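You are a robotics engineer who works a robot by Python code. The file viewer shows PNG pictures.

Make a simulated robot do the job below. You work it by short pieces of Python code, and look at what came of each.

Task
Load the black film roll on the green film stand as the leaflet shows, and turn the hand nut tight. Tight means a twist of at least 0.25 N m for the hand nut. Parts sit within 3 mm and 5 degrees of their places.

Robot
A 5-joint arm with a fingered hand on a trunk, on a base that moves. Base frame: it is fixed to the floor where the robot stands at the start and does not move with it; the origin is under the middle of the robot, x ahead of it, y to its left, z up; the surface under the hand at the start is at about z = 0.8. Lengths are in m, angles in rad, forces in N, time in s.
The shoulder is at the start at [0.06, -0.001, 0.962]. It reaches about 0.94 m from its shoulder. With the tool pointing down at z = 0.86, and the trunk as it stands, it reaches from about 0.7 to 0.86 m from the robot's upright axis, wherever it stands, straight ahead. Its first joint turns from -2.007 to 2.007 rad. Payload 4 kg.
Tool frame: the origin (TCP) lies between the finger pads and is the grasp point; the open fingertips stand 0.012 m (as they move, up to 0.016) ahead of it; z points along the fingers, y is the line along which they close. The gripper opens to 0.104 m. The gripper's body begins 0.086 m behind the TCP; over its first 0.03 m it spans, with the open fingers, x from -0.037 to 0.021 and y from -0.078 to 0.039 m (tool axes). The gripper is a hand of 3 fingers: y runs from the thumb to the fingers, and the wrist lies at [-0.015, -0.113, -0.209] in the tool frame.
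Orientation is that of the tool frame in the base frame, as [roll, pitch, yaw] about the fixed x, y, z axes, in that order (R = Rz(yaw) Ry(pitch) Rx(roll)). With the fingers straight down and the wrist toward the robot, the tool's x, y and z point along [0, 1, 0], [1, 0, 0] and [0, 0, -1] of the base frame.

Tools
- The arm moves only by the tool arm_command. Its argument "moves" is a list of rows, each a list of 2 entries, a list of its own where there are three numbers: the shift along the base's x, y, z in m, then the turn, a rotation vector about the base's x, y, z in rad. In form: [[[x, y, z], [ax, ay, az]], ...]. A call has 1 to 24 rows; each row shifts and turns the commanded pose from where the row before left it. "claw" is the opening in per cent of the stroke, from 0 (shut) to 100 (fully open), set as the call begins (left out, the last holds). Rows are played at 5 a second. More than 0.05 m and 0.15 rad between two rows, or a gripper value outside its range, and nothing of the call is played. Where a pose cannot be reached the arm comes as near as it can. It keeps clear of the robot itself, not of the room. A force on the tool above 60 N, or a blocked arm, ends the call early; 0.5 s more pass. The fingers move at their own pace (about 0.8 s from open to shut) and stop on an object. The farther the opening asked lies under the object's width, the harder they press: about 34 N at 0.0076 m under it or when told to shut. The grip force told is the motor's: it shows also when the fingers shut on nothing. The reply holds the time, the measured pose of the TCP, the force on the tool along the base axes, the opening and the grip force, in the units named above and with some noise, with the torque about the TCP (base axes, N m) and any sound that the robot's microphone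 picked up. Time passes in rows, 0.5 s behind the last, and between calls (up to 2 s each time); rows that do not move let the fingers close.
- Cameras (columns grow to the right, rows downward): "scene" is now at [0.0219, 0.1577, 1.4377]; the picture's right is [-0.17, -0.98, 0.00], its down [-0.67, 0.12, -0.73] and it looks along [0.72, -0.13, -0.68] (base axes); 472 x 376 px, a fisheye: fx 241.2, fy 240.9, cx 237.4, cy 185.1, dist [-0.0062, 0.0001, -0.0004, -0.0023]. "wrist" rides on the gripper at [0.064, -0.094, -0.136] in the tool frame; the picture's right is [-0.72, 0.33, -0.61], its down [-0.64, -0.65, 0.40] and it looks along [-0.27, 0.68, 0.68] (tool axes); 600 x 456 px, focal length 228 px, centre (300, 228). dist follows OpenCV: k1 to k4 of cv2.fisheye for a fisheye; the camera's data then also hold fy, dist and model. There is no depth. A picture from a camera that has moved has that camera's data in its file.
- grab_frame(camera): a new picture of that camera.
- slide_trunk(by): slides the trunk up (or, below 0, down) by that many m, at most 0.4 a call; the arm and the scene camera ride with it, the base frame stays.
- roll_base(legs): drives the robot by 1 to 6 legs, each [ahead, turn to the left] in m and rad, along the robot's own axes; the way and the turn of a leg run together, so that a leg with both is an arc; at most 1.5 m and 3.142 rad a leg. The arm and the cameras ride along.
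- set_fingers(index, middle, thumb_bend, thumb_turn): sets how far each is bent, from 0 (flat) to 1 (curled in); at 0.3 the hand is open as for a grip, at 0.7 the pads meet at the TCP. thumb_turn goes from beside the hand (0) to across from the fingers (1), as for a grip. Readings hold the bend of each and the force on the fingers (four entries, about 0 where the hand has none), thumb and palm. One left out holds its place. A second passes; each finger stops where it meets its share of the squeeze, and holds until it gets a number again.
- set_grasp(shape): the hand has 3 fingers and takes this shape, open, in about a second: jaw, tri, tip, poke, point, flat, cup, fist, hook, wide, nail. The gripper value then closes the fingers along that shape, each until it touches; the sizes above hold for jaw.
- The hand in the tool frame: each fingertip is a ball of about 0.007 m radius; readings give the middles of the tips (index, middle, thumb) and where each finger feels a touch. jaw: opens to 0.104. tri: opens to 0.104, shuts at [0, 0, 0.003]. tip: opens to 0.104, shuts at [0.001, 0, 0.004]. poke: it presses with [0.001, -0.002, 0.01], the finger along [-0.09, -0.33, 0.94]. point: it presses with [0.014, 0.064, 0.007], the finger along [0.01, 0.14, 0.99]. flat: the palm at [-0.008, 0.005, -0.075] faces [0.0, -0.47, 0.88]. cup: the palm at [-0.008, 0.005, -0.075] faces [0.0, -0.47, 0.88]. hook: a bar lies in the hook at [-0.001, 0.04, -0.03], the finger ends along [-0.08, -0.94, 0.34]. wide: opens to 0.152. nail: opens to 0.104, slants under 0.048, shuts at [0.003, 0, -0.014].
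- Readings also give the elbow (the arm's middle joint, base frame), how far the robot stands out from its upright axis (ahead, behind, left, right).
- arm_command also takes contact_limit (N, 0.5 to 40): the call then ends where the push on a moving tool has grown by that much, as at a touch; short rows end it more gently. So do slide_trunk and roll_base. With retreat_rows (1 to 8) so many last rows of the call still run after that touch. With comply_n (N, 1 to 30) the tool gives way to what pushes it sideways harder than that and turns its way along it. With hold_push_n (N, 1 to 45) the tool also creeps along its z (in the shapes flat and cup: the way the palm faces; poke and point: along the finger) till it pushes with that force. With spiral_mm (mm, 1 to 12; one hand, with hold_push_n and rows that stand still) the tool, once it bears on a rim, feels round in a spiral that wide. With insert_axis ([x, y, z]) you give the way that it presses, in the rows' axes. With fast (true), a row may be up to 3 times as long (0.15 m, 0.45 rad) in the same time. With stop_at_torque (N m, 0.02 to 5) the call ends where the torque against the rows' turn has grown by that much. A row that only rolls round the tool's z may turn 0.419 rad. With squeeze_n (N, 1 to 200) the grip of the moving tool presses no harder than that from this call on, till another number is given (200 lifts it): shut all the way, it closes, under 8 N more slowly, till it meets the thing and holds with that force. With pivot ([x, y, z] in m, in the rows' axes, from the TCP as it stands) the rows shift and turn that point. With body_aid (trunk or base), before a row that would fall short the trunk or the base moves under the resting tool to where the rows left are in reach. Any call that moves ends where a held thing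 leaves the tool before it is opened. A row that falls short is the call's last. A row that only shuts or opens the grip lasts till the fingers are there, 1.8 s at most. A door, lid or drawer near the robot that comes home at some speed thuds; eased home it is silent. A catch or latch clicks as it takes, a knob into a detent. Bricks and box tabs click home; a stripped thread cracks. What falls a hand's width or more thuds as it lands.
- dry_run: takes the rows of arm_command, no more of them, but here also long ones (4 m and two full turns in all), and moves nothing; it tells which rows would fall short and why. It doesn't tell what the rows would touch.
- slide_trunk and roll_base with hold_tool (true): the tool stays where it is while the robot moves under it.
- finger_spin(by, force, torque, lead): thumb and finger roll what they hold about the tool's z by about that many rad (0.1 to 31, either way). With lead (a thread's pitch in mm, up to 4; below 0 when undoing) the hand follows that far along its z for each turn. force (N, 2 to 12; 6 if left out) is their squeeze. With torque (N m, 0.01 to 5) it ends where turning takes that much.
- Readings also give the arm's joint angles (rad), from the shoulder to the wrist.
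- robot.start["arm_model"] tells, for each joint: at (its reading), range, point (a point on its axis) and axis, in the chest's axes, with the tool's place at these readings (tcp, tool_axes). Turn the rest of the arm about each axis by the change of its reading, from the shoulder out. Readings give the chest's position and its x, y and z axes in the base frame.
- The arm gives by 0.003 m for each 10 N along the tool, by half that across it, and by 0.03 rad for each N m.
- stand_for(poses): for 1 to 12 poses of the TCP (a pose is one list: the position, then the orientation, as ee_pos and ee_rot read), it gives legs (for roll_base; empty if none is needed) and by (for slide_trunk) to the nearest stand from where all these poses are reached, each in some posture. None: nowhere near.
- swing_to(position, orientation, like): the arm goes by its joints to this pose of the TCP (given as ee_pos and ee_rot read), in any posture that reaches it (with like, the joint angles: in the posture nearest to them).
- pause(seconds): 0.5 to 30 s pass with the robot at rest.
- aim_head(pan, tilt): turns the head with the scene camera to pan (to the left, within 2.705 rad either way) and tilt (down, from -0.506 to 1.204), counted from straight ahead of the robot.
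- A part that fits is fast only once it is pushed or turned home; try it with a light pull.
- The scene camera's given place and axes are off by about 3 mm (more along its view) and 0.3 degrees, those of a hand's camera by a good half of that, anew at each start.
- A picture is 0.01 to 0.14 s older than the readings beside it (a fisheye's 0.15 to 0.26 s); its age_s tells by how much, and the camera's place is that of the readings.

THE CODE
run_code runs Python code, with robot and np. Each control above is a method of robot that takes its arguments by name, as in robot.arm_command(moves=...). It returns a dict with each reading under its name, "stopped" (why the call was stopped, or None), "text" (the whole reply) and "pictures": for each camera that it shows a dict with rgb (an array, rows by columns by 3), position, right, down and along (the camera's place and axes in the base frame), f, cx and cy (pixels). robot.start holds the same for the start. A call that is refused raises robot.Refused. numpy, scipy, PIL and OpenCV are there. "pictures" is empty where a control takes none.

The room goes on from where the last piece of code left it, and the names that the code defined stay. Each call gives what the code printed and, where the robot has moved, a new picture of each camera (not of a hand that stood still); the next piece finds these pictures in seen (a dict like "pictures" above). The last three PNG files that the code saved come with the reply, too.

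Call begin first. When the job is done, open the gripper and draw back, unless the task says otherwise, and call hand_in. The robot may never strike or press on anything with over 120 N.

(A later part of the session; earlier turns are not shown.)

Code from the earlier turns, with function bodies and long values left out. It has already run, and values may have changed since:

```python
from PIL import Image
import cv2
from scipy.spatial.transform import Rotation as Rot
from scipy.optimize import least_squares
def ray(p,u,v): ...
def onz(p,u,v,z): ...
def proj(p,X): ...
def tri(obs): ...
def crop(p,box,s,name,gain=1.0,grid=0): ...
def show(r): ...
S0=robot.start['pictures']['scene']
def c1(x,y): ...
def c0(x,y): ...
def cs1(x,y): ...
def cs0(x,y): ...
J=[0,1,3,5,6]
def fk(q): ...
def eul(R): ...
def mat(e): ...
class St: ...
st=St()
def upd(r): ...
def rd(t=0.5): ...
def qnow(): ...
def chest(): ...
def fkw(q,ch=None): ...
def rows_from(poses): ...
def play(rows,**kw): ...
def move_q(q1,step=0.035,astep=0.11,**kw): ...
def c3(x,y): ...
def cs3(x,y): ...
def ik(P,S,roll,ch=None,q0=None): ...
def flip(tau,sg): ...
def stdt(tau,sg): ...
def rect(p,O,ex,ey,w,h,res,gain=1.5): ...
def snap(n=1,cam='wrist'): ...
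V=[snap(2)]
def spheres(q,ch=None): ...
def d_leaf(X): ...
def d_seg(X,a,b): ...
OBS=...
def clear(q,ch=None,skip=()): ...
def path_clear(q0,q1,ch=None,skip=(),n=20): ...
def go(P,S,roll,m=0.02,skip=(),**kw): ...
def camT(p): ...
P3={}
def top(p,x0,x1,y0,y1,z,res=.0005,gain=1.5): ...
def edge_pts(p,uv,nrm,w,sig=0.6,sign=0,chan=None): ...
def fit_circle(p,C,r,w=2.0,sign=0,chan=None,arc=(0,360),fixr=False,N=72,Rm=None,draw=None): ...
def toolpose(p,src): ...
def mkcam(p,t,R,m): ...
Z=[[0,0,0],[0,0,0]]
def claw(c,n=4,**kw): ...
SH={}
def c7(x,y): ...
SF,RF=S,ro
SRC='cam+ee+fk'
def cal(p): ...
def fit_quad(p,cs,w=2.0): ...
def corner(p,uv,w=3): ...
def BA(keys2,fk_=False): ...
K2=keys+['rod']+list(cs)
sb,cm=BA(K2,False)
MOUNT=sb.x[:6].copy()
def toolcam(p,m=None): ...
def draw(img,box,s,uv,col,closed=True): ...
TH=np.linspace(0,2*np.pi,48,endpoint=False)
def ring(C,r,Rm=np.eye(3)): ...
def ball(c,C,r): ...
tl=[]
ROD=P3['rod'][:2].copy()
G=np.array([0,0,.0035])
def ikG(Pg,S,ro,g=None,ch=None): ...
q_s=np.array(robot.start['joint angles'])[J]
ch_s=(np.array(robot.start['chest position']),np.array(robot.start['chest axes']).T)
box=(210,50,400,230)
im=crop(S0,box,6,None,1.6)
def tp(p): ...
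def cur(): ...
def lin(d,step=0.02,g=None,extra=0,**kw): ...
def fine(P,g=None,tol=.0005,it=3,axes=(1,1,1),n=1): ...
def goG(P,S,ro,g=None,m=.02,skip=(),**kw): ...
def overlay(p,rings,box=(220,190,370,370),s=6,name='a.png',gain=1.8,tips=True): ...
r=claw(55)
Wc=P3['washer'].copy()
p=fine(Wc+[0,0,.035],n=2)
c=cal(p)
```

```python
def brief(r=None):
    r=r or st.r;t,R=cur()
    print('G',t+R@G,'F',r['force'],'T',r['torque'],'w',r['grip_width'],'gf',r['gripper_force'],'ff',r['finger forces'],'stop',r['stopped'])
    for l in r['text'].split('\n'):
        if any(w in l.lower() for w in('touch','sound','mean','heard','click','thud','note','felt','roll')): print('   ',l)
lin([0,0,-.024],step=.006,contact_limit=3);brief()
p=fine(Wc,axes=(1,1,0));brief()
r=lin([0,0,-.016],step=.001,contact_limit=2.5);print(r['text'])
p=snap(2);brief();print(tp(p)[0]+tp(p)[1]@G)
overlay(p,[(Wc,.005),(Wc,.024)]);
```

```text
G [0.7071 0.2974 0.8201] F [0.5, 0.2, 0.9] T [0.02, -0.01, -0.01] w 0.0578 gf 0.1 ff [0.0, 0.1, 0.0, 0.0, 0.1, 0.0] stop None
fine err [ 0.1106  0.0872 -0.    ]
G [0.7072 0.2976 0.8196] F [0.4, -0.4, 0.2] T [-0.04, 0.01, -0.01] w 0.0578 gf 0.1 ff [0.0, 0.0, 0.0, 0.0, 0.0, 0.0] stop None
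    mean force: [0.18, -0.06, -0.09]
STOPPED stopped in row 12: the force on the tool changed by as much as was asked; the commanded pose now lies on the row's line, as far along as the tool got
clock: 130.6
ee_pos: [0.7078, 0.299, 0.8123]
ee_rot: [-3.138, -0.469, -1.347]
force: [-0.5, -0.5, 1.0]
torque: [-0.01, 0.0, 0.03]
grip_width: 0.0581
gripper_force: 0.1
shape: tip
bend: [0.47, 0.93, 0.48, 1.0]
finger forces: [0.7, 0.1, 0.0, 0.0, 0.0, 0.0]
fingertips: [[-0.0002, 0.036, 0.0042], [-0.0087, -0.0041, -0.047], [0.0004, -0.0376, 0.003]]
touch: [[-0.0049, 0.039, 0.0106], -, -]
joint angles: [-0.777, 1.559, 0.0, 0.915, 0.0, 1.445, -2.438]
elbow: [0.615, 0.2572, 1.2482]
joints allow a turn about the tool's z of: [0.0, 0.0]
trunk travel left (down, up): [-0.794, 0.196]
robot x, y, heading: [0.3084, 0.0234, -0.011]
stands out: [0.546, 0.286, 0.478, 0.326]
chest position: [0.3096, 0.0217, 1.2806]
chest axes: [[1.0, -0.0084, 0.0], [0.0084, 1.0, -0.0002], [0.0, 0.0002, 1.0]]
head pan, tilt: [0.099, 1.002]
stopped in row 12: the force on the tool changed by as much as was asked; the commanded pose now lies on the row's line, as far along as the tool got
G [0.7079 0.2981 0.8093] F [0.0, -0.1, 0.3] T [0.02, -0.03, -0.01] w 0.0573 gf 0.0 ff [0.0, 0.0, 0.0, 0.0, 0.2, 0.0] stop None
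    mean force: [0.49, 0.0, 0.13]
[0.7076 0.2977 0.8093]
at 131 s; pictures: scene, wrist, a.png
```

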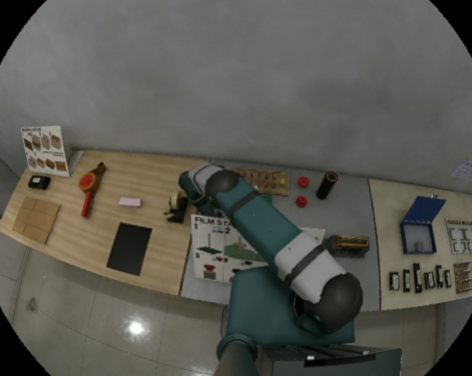

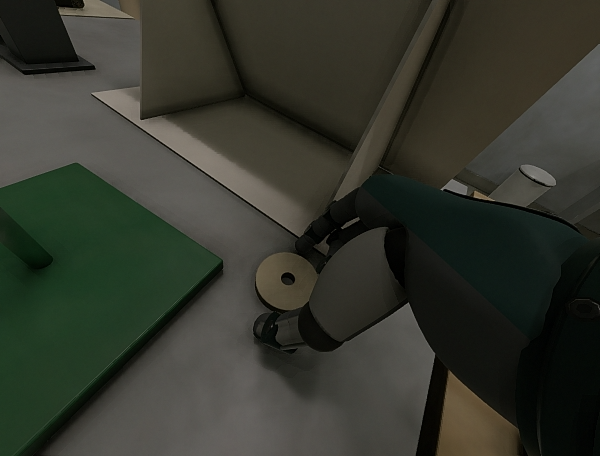

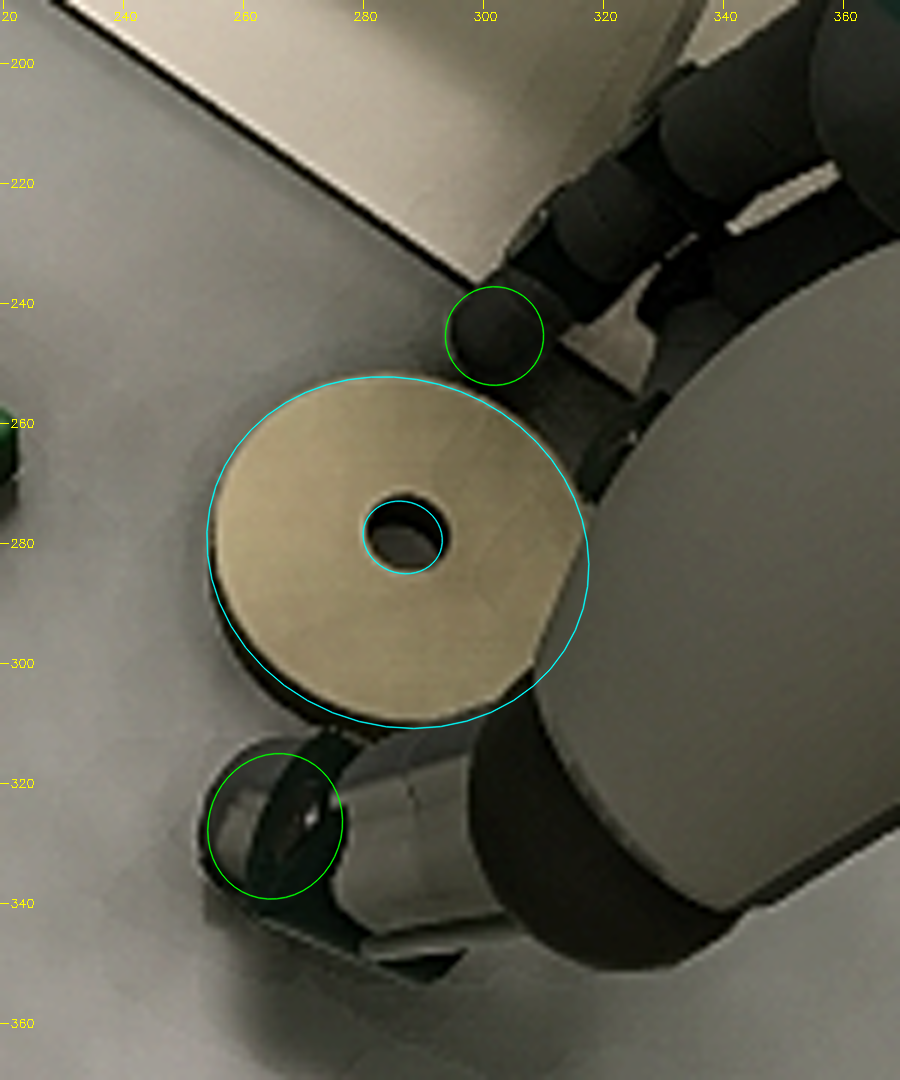

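```python
lin([0,0,-.0006]);brief()
r=claw(0,n=8,squeeze_n=7);print(r['text'])
p1=snap(2)
lin([0,0,.015],step=.003);brief()
p2=snap(2);print(st.r['text'])
Image.fromarray(np.hstack([overlay(p1,[(Wc,.005),(Wc,.024)],name=None,s=5),overlay(p2,[],name=None,s=5)])).save('a.png')
```

```text
G [0.7079 0.2981 0.8093] F [-0.3, 0.1, -0.1] T [0.01, 0.03, 0.04] w 0.0573 gf 0.0 ff [0.0, 0.0, 0.1, 0.0, 0.1, 0.1] stop None
clock: 134.0
ee_pos: [0.7075, 0.2992, 0.8128]
ee_rot: [-3.137, -0.469, -1.348]
force: [0.9, -0.8, 1.1]
mean force: [0.0, -0.02, 1.43]
torque: [-0.03, 0.0, 0.02]
grip_width: 0.0408
gripper_force: 7.0
shape: tip
bend: [0.55, 1.0, 0.54, 1.0]
finger forces: [6.5, 0.0, 0.1, 0.0, 6.3, 0.0]
fingertips: [[-0.0001, 0.0259, 0.0038], [-0.009, -0.0033, -0.0575], [0.0001, -0.0303, 0.0026]]
touch: [[-0.001, 0.0216, 0.0045], -, [-0.0014, -0.0254, 0.005]]
joint angles: [-0.777, 1.555, 0.0, 0.918, 0.0, 1.443, -2.436]
elbow: [0.615, 0.2572, 1.2482]
joints allow a turn about the tool's z of: [0.0, 0.0]
trunk travel left (down, up): [-0.794, 0.196]
robot x, y, heading: [0.3084, 0.0234, -0.011]
stands out: [0.545, 0.286, 0.479, 0.326]
chest position: [0.3095, 0.0216, 1.2806]
chest axes: [[1.0, -0.0084, 0.0001], [0.0084, 1.0, -0.0001], [-0.0001, 0.0001, 1.0]]
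head pan, tilt: [0.099, 1.002]
G [0.7073 0.2977 0.8238] F [-0.3, 0.7, -0.2] T [0.02, 0.0, -0.02] w 0.0406 gf 7.0 ff [5.3, 0.1, 0.1, 0.0, 4.7, 0.1] stop None
    touch: [[-0.0008, 0.0213, 0.0047], -, [-0.0009, -0.0248, 0.006]]
clock: 136.5
ee_pos: [0.707, 0.2991, 0.8273]
ee_rot: [-3.138, -0.469, -1.347]
force: [0.0, 0.0, -0.2]
mean force: [0.25, 0.25, -0.22]
torque: [0.01, 0.02, 0.0]
grip_width: 0.0406
gripper_force: 6.8
shape: tip
bend: [0.55, 1.0, 0.54, 1.0]
finger forces: [5.3, 0.0, 0.0, 0.0, 4.7, 0.0]
fingertips: [[-0.0001, 0.0259, 0.0038], [-0.009, -0.0033, -0.0575], [0.0008, -0.0298, 0.0038]]
touch: [[-0.0009, 0.0207, 0.0051], -, [-0.0011, -0.0256, 0.0066]]
joint angles: [-0.777, 1.511, 0.0, 0.967, 0.0, 1.438, -2.438]
elbow: [0.6161, 0.2571, 1.2646]
trunk travel left (down, up): [-0.794, 0.196]
robot x, y, heading: [0.3084, 0.0234, -0.011]
stands out: [0.546, 0.286, 0.478, 0.326]
chest position: [0.3096, 0.0217, 1.2806]
chest axes: [[1.0, -0.0084, 0.0], [0.0084, 1.0, -0.0002], [0.0, 0.0002, 1.0]]
head pan, tilt: [0.099, 1.002]
at 136 s; pictures: scene, wrist, a.png
```

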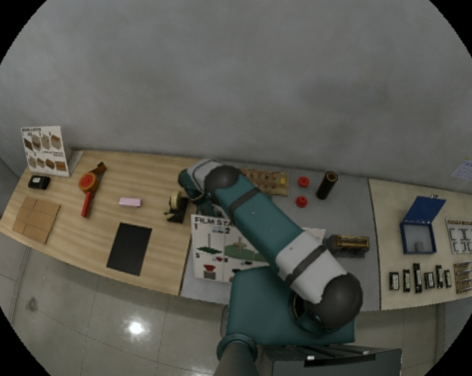

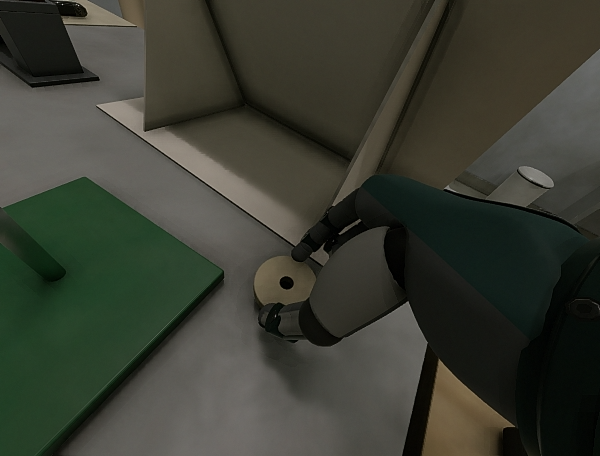

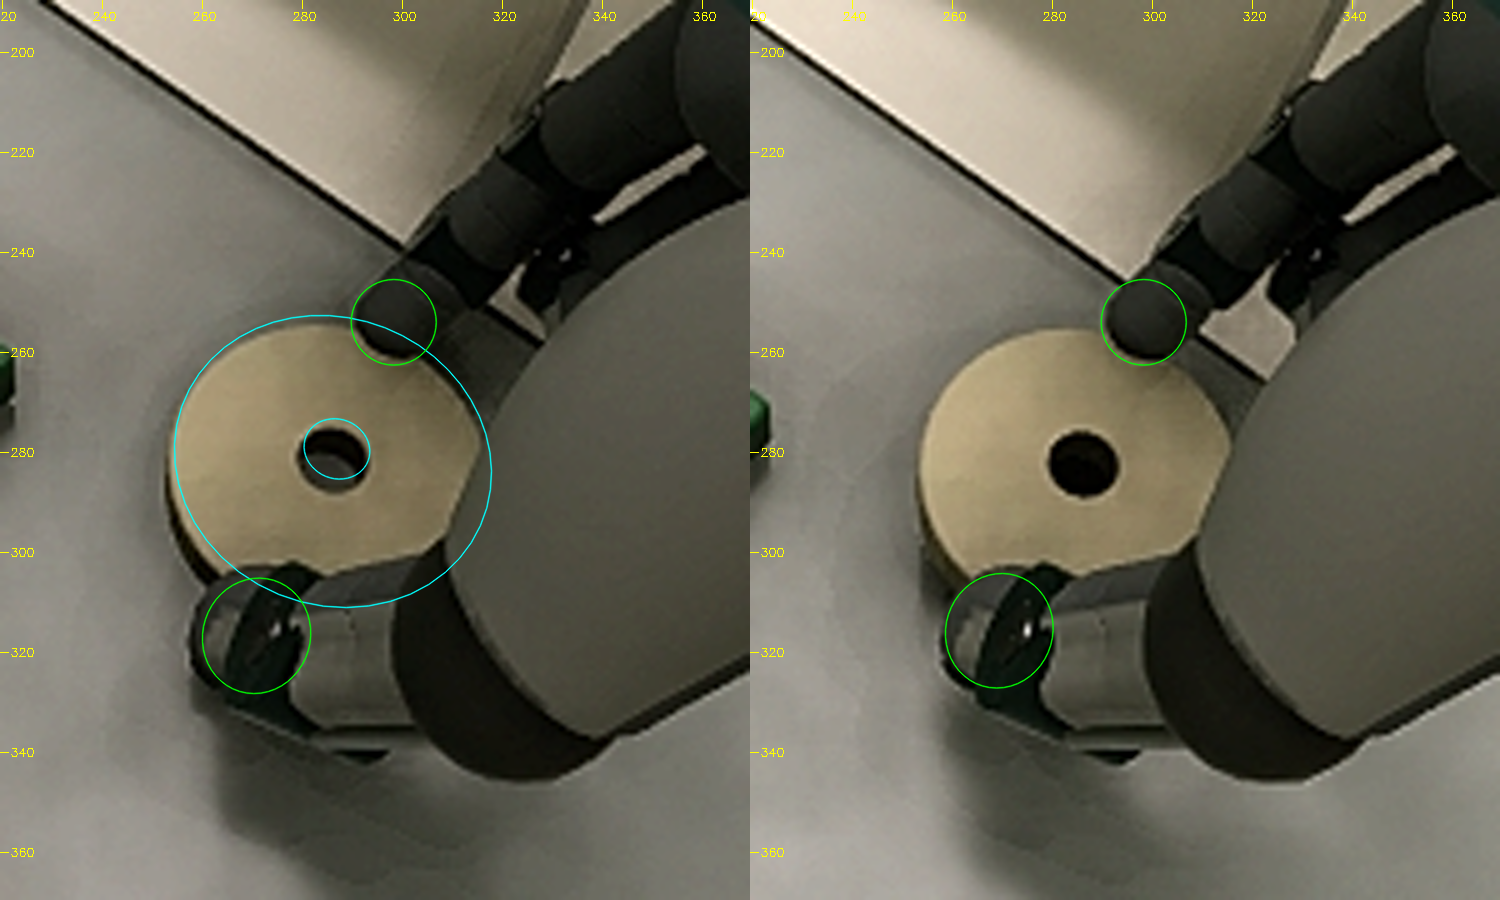

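```python
def fit_disc(p,C,n,circles,w=2.0,fixn=False,dbg=None,fixd=False):
    "pose of a disc in the tool frame; circles: (r, height along n, arc(list of (a0,a1)) in image-direction degrees, kw)"
    c=toolcam(p);C=np.array(C,float);n=np.array(n,float)
    def frame(n):
        n=n/np.linalg.norm(n);e2=np.array([0,1.,0]);e1=np.cross(e2,n);e1/=np.linalg.norm(e1);return np.array([e1,np.cross(n,e1),n]).T
    Rm=frame(n)
    for it in range(4):
        dat=[]
        for r_,h,arcs,kw in circles:
            th=np.linspace(0,2*np.pi,120,endpoint=False);D=np.stack([np.cos(th),np.sin(th),0*th],1)
            L=r_*D+[0,0,h];uv=proj(c,C+L@Rm.T);uc=proj(c,C+h*Rm[:,2])
            tg=np.roll(uv,-1,0)-np.roll(uv,1,0);nr=np.stack([tg[:,1],-tg[:,0]],1);nr/=np.linalg.norm(nr,axis=1)[:,None];nr*=np.sign(((uv-uc)*nr).sum(1))[:,None]
            ang=np.degrees(np.arctan2(-(uv-uc)[:,1],(uv-uc)[:,0]))%360
            m=np.zeros(120,bool)
            for a0,a1 in arcs: m|=((ang-a0)%360)<=(a1-a0)
            e,ok=edge_pts(p,uv[m],nr[m],w if it<2 else 1.3,**kw);dat.append((L[m][ok],e[ok],nr[m][ok],r_))
        def f(x):
            R2=Rot.from_rotvec(Rm@[x[3],x[4],0]*1e-2).as_matrix()@Rm
            res=[((proj(c,C+x[:3]*1e-3+(L+np.c_[L[:,:2]/r_,0*L[:,2]]*(x[5] if r_<.008 else 0)*1e-3)@R2.T)-e)*nr).sum(1) for L,e,nr,r_ in dat]
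            return np.concatenate(res+[x[3:5]*(10 if fixn else .001),[x[5]*.01],[x[:3]@Rm[:,2]*(10 if fixd else 0)]])
        s=least_squares(f,np.zeros(6),loss='cauchy',f_scale=.2)
        C=C+s.x[:3]*1e-3;Rm=frame(Rot.from_rotvec(Rm@[s.x[3],s.x[4],0]*1e-2).as_matrix()@Rm[:,2])
    if dbg:
        box=(220,210,360,350);im=crop(p,box,7,None,1.8)
        for r_,h,a,k in circles: draw(im,box,7,proj(c,ring(C+h*Rm[:,2],r_,Rm)),(0,255,255))
        for L,e,nr,r_ in dat:
            for u in e: cv2.circle(im,tuple(int(x) for x in (u-box[:2]+.5)*7),1,(255,0,255),-1)
        Image.fromarray(im).save(dbg)
    return C,Rm[:,2],np.median(abs(s.fun)),s.x[5]
WCIRC=[(.024,0,[(10,50),(85,215)],dict(chan=[-1,-.5,.5])),(.0053,0,[(0,360)],dict(sign=1))]
def washer_in_hand(p,C=None,dbg=None,**kw):
    t,R=tp(p);up=R.T@[0,0,1.]
    if C is None:
        o,d=ray(toolcam(p),286,282);C=o+d*((G-o)@up)/(d@up)
    C,n,e,dr=fit_disc(p,C,up,WCIRC,dbg=dbg,**kw);print('hand',C*1000,'world',t+R@C,'normal',R@n,round(e,2),round(dr,2));return C,n
washer_in_hand(p1);washer_in_hand(p2)
rd(5);p3=snap(3);washer_in_hand(p3,dbg='a.png');brief()
```

```text
hand [-0.9792 -0.8334  5.4132] world [0.7087 0.2978 0.8078] normal [0.0093 0.0021 1.    ] 0.06 0.06
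hand [-1.4903 -1.0806  5.7774] world [0.7084 0.2979 0.8212] normal [ 0.0144 -0.0055  0.9999] 0.05 0.03
hand [-1.7823 -0.8844  5.9345] world [0.7081 0.298  0.8209] normal [ 0.0182 -0.0093  0.9998] 0.05 0.05
G [0.7075 0.2979 0.8241] F [0.4, -0.4, -0.7] T [-0.02, 0.05, 0.0] w 0.0409 gf 7.4 ff [5.4, 0.0, 0.0, 0.0, 4.7, 0.0] stop None
    mean force: [0.7, -0.14, -0.27]
    touch: [[-0.0004, 0.0209, 0.0052], -, [-0.0022, -0.0252, 0.0065]]
at 142 s; pictures: scene, wrist, a.png
```

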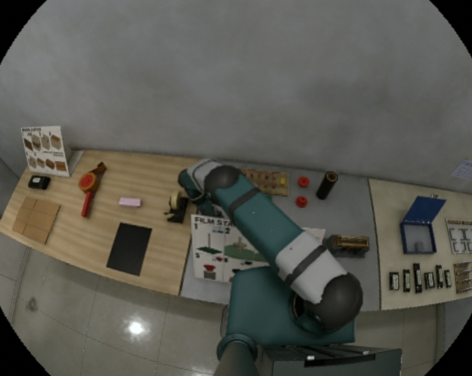

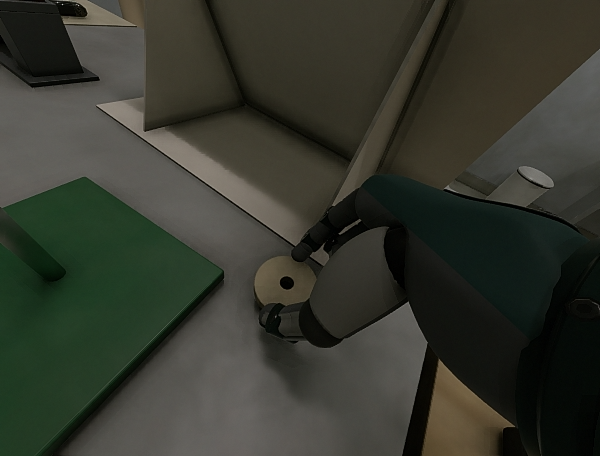

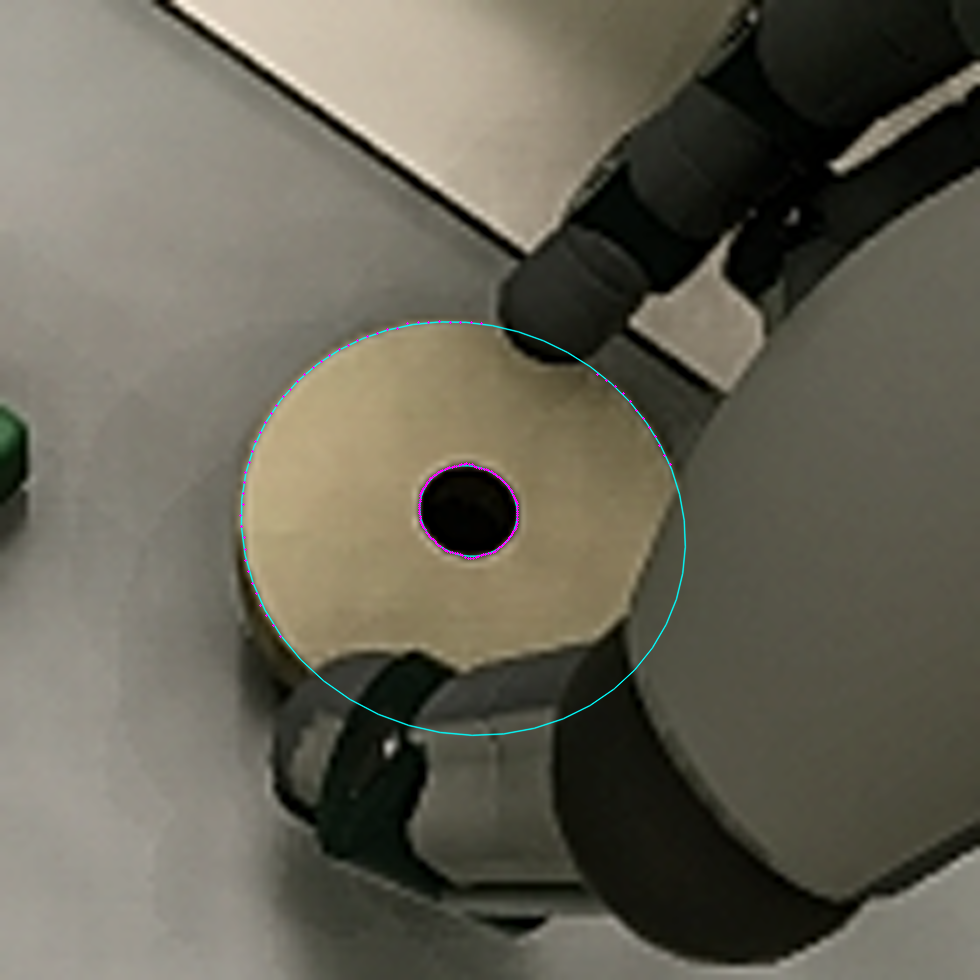

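```python
lin([.02,0,.05],step=.008);
p=snap(2);Cw,nw=washer_in_hand(p)
goG([.77,.28,.97],SF,RF,step=.015)
goG([.78,.25,1.03],SF,RF,step=.015)
pa=snap(3);Cw,nw=washer_in_hand(pa)
goG([.80,.225,1.02],SF,RF,step=.01)
pb=snap(3);Cw,nw=washer_in_hand(pb);brief()
tl=[]
for p in (pa,pb):
    c=cal(p);u,v=proj(c,P3['rod'])[0].astype(int);box=(u-30,v-25,u+30,v+45)
    tl.append(overlay(p,[(P3['rod'],.004)],box=box,s=10,name=None,tips=False))
Image.fromarray(np.hstack(tl)).save('a.png')
```

```text
hand [-1.7513  0.1116  6.5498] world [0.7264 0.2975 0.871 ] normal [0.0282 0.0072 0.9996] 0.04 0.15
hand [-1.7315  0.0061  6.5116] world [0.7792 0.2505 1.0253] normal [0.0225 0.0052 0.9997] 0.08 0.12
hand [-1.7709 -0.0579  6.5583] world [0.8002 0.2241 1.0156] normal [0.0285 0.0153 0.9995] 0.06 0.15
G [0.8004 0.2245 1.0191] F [-0.7, -0.6, 0.7] T [-0.01, 0.01, -0.02] w 0.042 gf 5.3 ff [3.6, 0.0, 0.0, 0.0, 3.5, 0.0] stop None
    mean force: [0.09, 0.32, -0.14]
    touch: [[-0.0012, 0.0223, 0.0056], -, [-0.0008, -0.0238, 0.0055]]
at 150 s; pictures: scene, wrist, a.png
```

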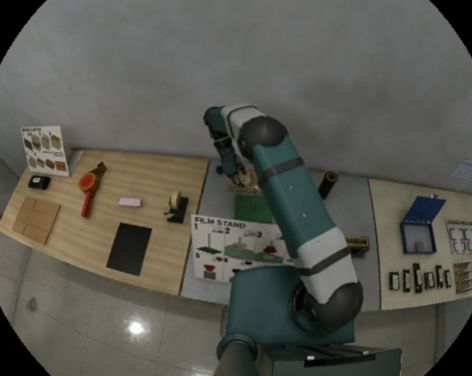

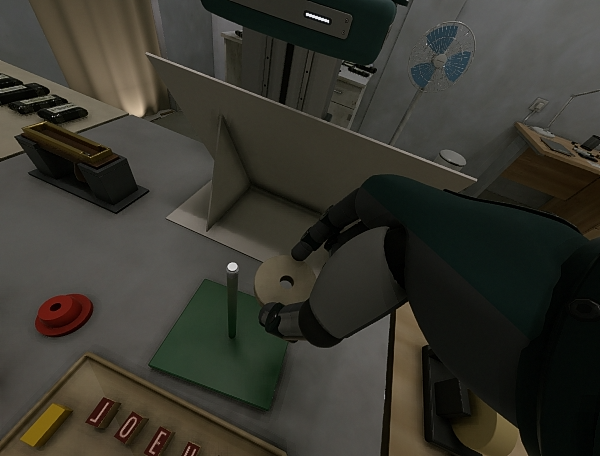

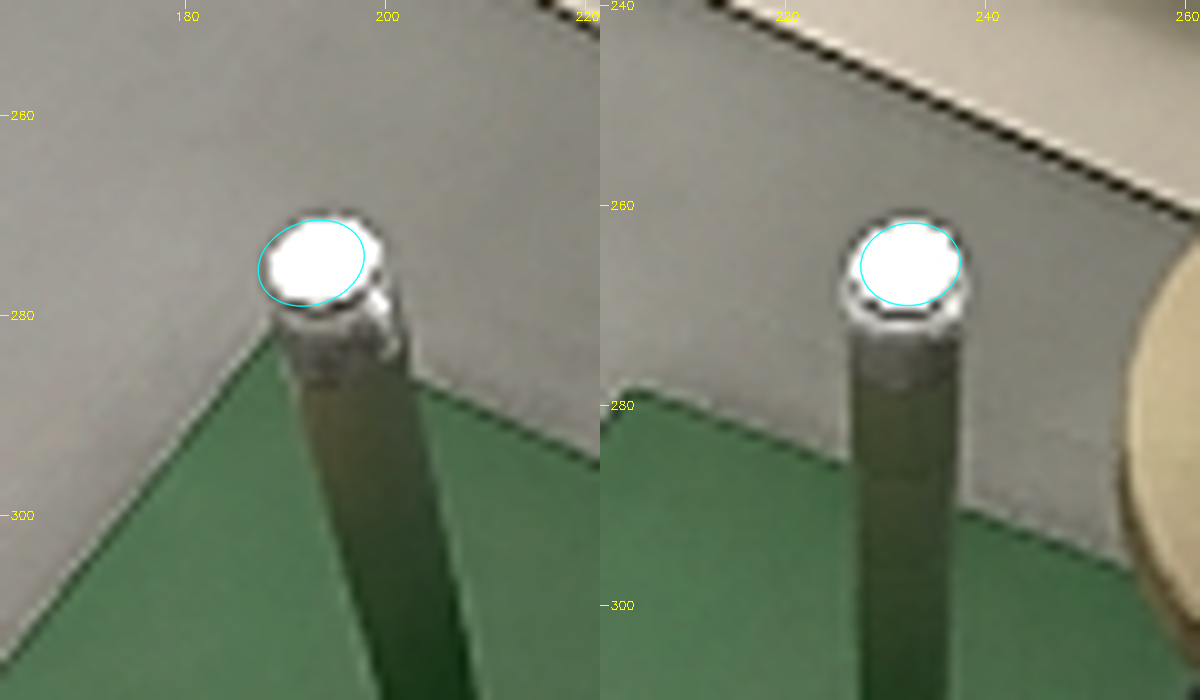

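```python
RT=P3['rod'].copy()
gw=Cw-.008*nw
goG(RT+[0,0,.012],SF,RF,g=gw,step=.01,skip=('rod',))
p=fine(RT+[0,0,.008],g=gw,tol=.0004)
p=fine(RT+[0,0,.002],g=gw,tol=.0004,n=3);Cw,nw=washer_in_hand(p);brief()
overlay(p,[(RT,.004),(RT-[0,0,.05],.005),(RT-[0,0,.12],.005),(RT-[0,0,.185],.005)],box=(220,220,350,400),s=7,tips=False);
```

```text
fine err [ 0.6866 -1.1524  0.5375]
fine err [-0.3    -1.1189 -0.7776]
hand [-1.7132 -0.0905  6.4396] world [0.796  0.1782 1.0086] normal [0.019  0.0137 0.9997] 0.06 0.1
G [0.796  0.1784 1.0117] F [0.6, -0.3, -0.1] T [-0.04, 0.01, -0.03] w 0.0421 gf 4.8 ff [3.5, 0.0, 0.0, 0.0, 3.3, 0.1] stop None
    mean force: [-0.14, -0.24, -0.01]
    touch: [[-0.0007, 0.0214, 0.0059], -, [-0.0014, -0.0242, 0.0057]]
at 159 s; pictures: scene, wrist, a.png
```

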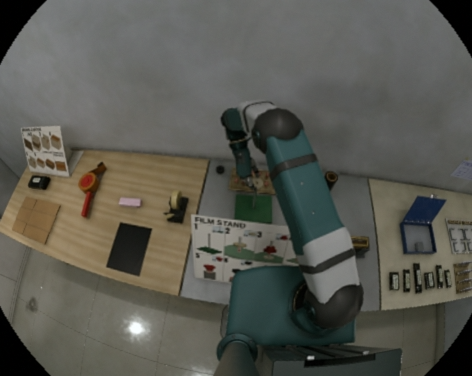

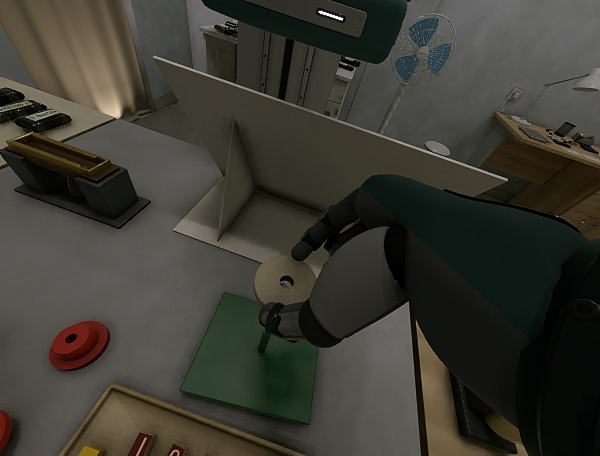

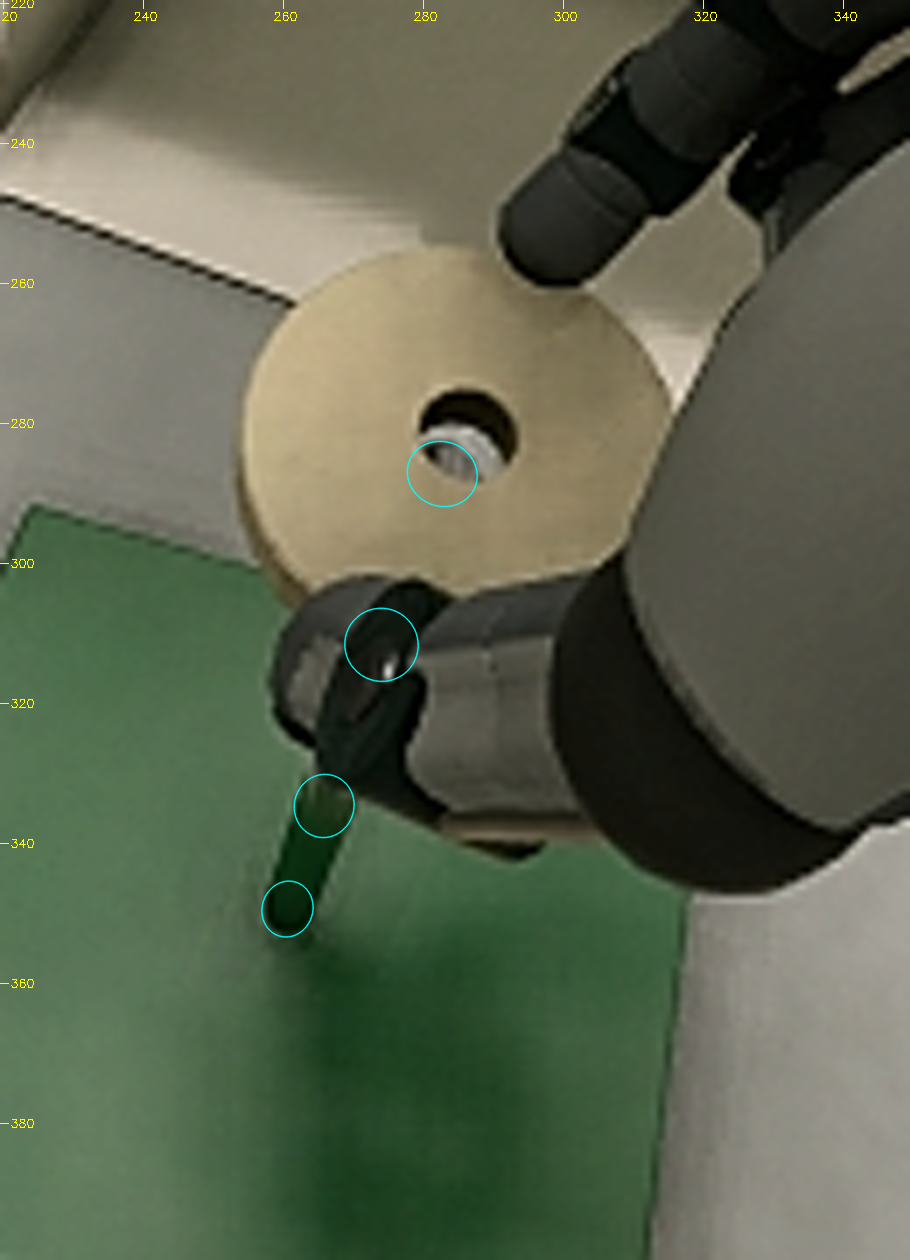

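```python
gw=Cw-.008*nw
def where(p,g): t,R=tp(p);return t+R@g
lin([-.0002,-.0007,0],g=gw);p=snap(2);print((where(p,gw)-RT)*1000)
a=overlay(p,[(RT,.004)],box=(255,255,315,315),s=12,tips=False,name=None)
r=lin([0,0,-.012],step=.001,contact_limit=2);brief()
p=snap(2);print((where(p,gw)-RT)*1000);brief();washer_in_hand(p,Cw)
b=overlay(p,[(RT,.004)],box=(255,255,315,315),s=12,tips=False,name=None)
Image.fromarray(np.hstack([a,b])).save('a.png')
```

```text
[-0.7788  0.0998  2.8573]
G [0.795  0.1779 0.9992] F [0.0, -1.1, 1.0] T [0.03, 0.03, 0.02] w 0.0407 gf 5.0 ff [3.5, 0.0, 0.0, 0.1, 2.9, 0.0] stop None
    touch: [[-0.0022, 0.0218, 0.0058], -, [-0.0013, -0.0237, 0.0055]]
[-0.4002  0.9063 -9.4394]
G [0.795  0.1779 0.9992] F [0.2, 0.3, 0.0] T [0.01, 0.04, 0.01] w 0.0406 gf 4.8 ff [3.3, 0.0, 0.1, 0.0, 3.0, 0.0] stop None
    mean force: [-0.39, -0.32, 0.19]
    touch: [[-0.0023, 0.0217, 0.006], -, [-0.0007, -0.024, 0.0061]]
hand [-1.832   0.3949  7.0602] world [0.7947 0.1779 0.9957] normal [0.0699 0.0008 0.9976] 0.08 0.13
at 163 s; pictures: scene, wrist, a.png
```

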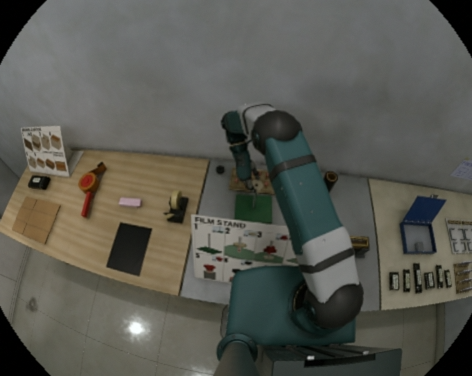

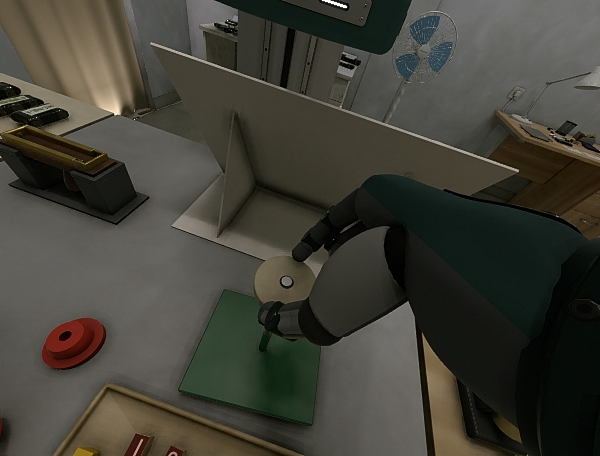

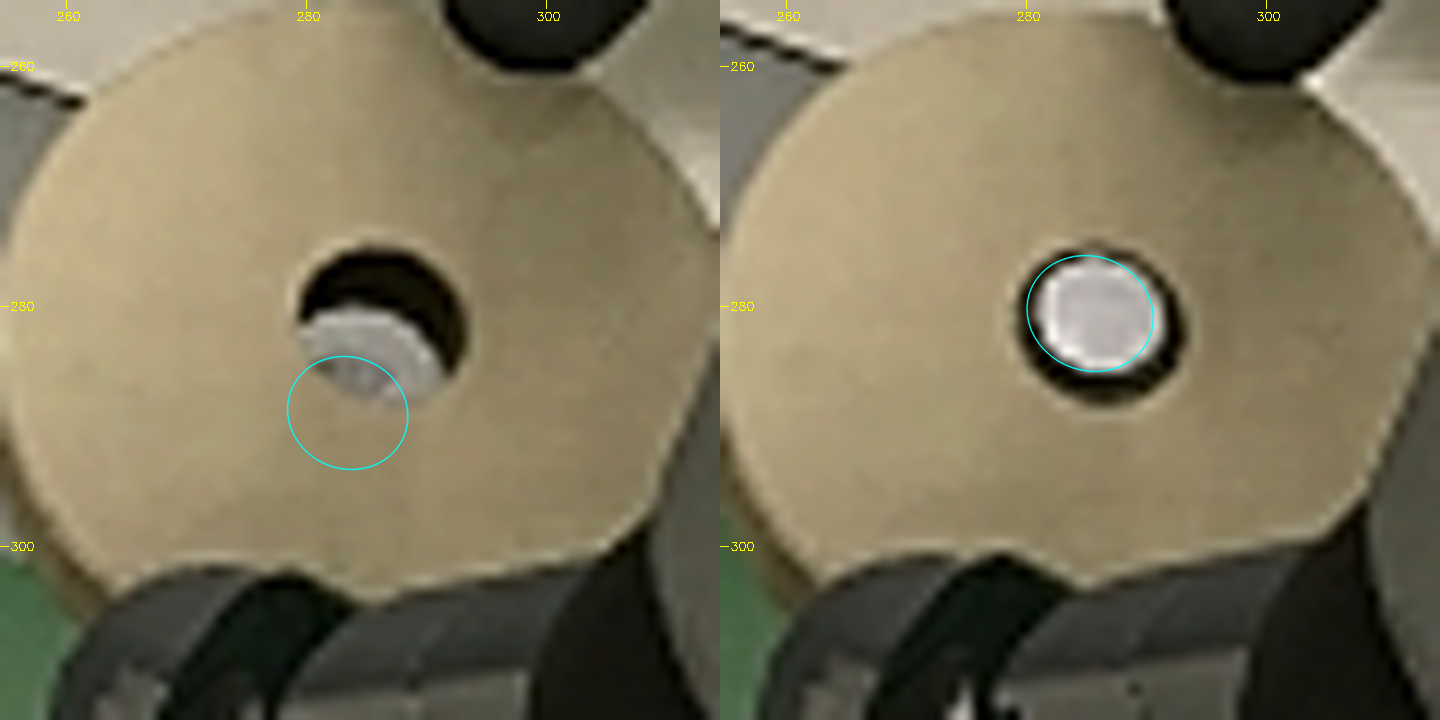

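```python
def slide_down(zend,g,dz=.025,lim=2.5,xy=None,k=.6,step=.004):
    xy=RT[:2] if xy is None else xy
    while True:
        p=snap(1);X=where(p,g);e=xy-X[:2];r=st.r
        print(X.round(4),'F',r.get('mean force'),'ff',r['finger forces'],'w',r['grip_width'])
        d=min(dz,X[2]-zend)
        if d<.001: return p
        e=np.clip(e*k,-.001,.001)
        r=lin([e[0],e[1],-d],step=step,g=g,contact_limit=lim)
        if r['stopped']: brief();return snap(1)
p=slide_down(.91,gw);brief()
overlay(p,[(RT,.004)],box=(220,140,400,380),s=4,tips=False);
```

```text
[0.7949 0.1777 0.9884] F [-0.32, -0.22, 0.34] ff [0.0, 0.0, 0.0, 0.1, 0.0, 0.0] w 0.0387
STOPPED stopped in row 1: the held thing left the tool; the commanded pose is now the measured one
G [0.794  0.1771 0.9992] F [-3.3, 0.3, -0.8] T [0.02, 0.05, -0.02] w 0.0328 gf 6.5 ff [3.2, 0.1, 0.0, 0.1, 0.0, 0.0] stop stopped in row 1: the held thing left the tool; the commanded pose is now the measured one
    touch: [[-0.0037, 0.0203, 0.0099], -, -]
G [0.7941 0.177  0.9992] F [-3.2, -0.1, -0.2] T [0.0, 0.03, -0.02] w 0.0328 gf 7.3 ff [3.4, 0.1, 0.0, 0.0, 0.0, 0.1] stop None
    mean force: [-3.07, 1.03, -0.27]
    touch: [[-0.0037, 0.0219, 0.01], -, -]
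at 166 s; pictures: scene, wrist, a.png
```

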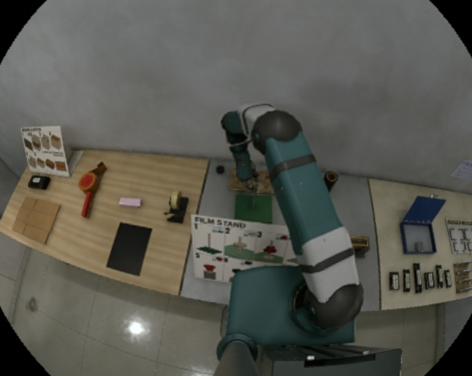

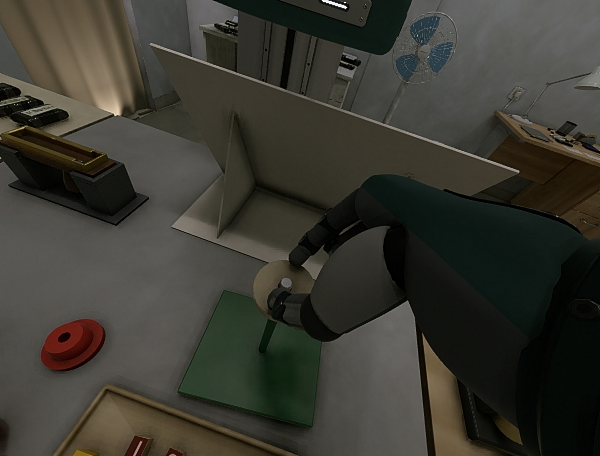

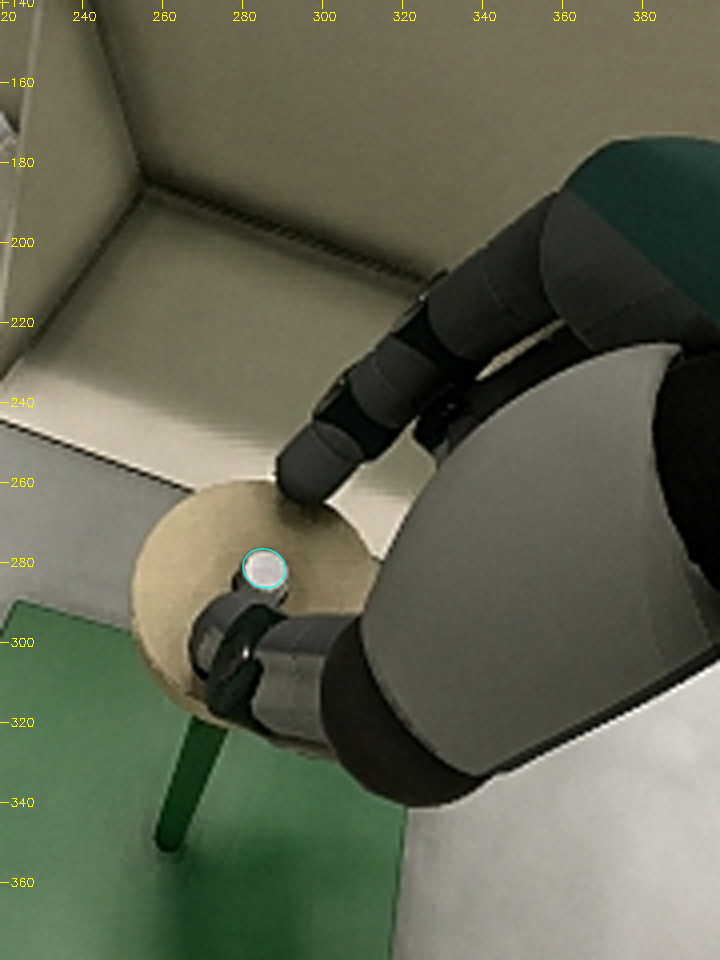

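```python
p=snap(3);print(st.r['text'])
t,R=tp(p);up=R.T@[0,0,1.]
C,n,e,dr=fit_disc(p,R.T@(np.array([*RT[:2],.988])-t),up,[(.024,0,[(15,45),(85,235)],dict(chan=[-1,-.5,.5]))],w=3,dbg='a.png')
print(t+R@C,R@n,e,[t+R@x for x in p['tips']])
```

```text
clock: 168.5
ee_pos: [0.7939, 0.1777, 1.0016]
ee_rot: [3.137, -0.471, -1.678]
force: [-3.5, 1.2, -0.9]
mean force: [-3.41, 0.99, 0.26]
torque: [-0.02, 0.02, -0.01]
grip_width: 0.0328
gripper_force: 7.2
shape: tip
bend: [0.6, 1.0, 0.57, 1.0]
finger forces: [3.3, 0.0, 0.0, 0.0, 0.0, 0.0]
fingertips: [[0.0008, 0.0219, 0.0035], [-0.0086, -0.0029, -0.0586], [0.0004, -0.0184, 0.0017]]
touch: [[-0.004, 0.0216, 0.0104], -, -]
joint angles: [-0.44, 1.115, 0.0, 1.206, 0.0, 1.602, -2.443]
elbow: [0.6608, 0.1544, 1.3957]
trunk travel left (down, up): [-0.794, 0.196]
robot x, y, heading: [0.3084, 0.0234, -0.011]
stands out: [0.673, 0.286, 0.326, 0.326]
chest position: [0.3092, 0.0217, 1.2806]
chest axes: [[1.0, -0.0083, 0.0003], [0.0083, 1.0, -0.0002], [-0.0003, 0.0002, 1.0]]
head pan, tilt: [0.099, 1.002]
[0.8011 0.1788 1.0016] [ 0.0238 -0.0812  0.9964] 0.06344541072103695 [array([0.7722, 0.1792, 0.9996]), array([0.8011, 0.2128, 1.0506]), array([0.8124, 0.176 , 1.0008])]
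at 171 s; pictures: scene, wrist, a.png
```

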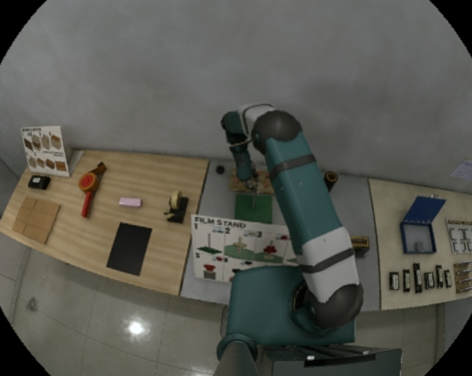

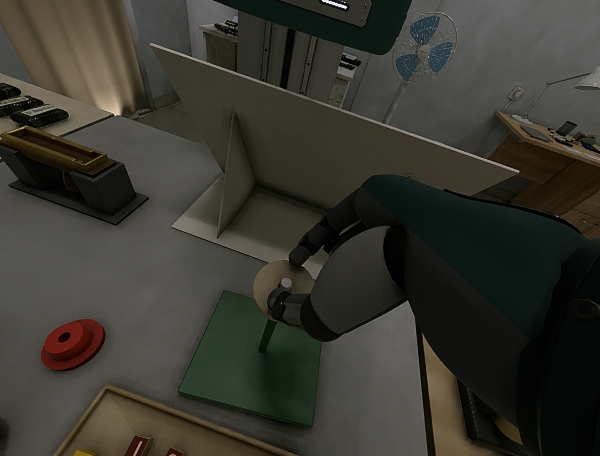

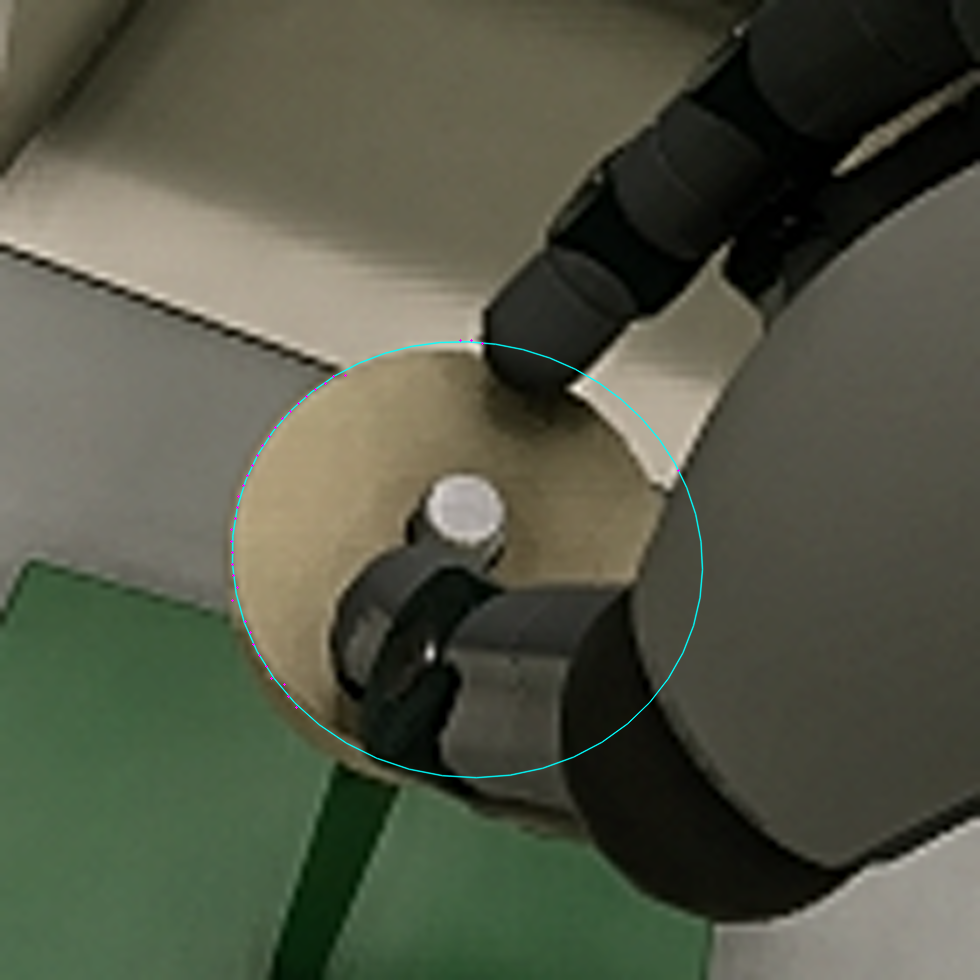

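```python
r=upd(robot.set_fingers(thumb_bend=0.44));print(r['text'])
p=snap(2);brief();overlay(p,[(RT,.004)],box=(220,210,360,370),s=6,tips=False);
```

```text
clock: 174.1
ee_pos: [0.7939, 0.1777, 1.0016]
ee_rot: [3.137, -0.471, -1.678]
force: [-2.8, 0.6, 0.5]
mean force: [-2.95, 0.74, 0.16]
torque: [-0.02, 0.05, 0.0]
grip_width: 0.0424
gripper_force: 1.8
shape: fingers
bend: [0.6, 1.0, 0.53, 1.0]
finger forces: [3.3, 0.0, 0.0, 0.0, 0.0, 0.0]
fingertips: [[0.0008, 0.0219, 0.0035], [-0.0086, -0.0029, -0.0586], [-0.0018, -0.0369, 0.0023]]
touch: [[-0.0043, 0.0208, 0.0098], -, -]
joint angles: [-0.44, 1.115, 0.0, 1.206, 0.0, 1.602, -2.443]
elbow: [0.6608, 0.1544, 1.3957]
trunk travel left (down, up): [-0.794, 0.196]
robot x, y, heading: [0.3084, 0.0234, -0.011]
stands out: [0.673, 0.286, 0.326, 0.326]
chest position: [0.3092, 0.0217, 1.2806]
chest axes: [[1.0, -0.0083, 0.0003], [0.0083, 1.0, -0.0002], [-0.0003, 0.0002, 1.0]]
head pan, tilt: [0.099, 1.002]
G [0.7941 0.177  0.9992] F [-3.5, 0.3, -0.5] T [0.03, 0.02, -0.03] w 0.0451 gf 1.3 ff [3.2, 0.0, 0.1, 0.1, 0.1, 0.1] stop None
    mean force: [-3.09, 0.4, -0.12]
    touch: [[-0.004, 0.0202, 0.0104], -, -]
at 175 s; pictures: scene, wrist, a.png
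```

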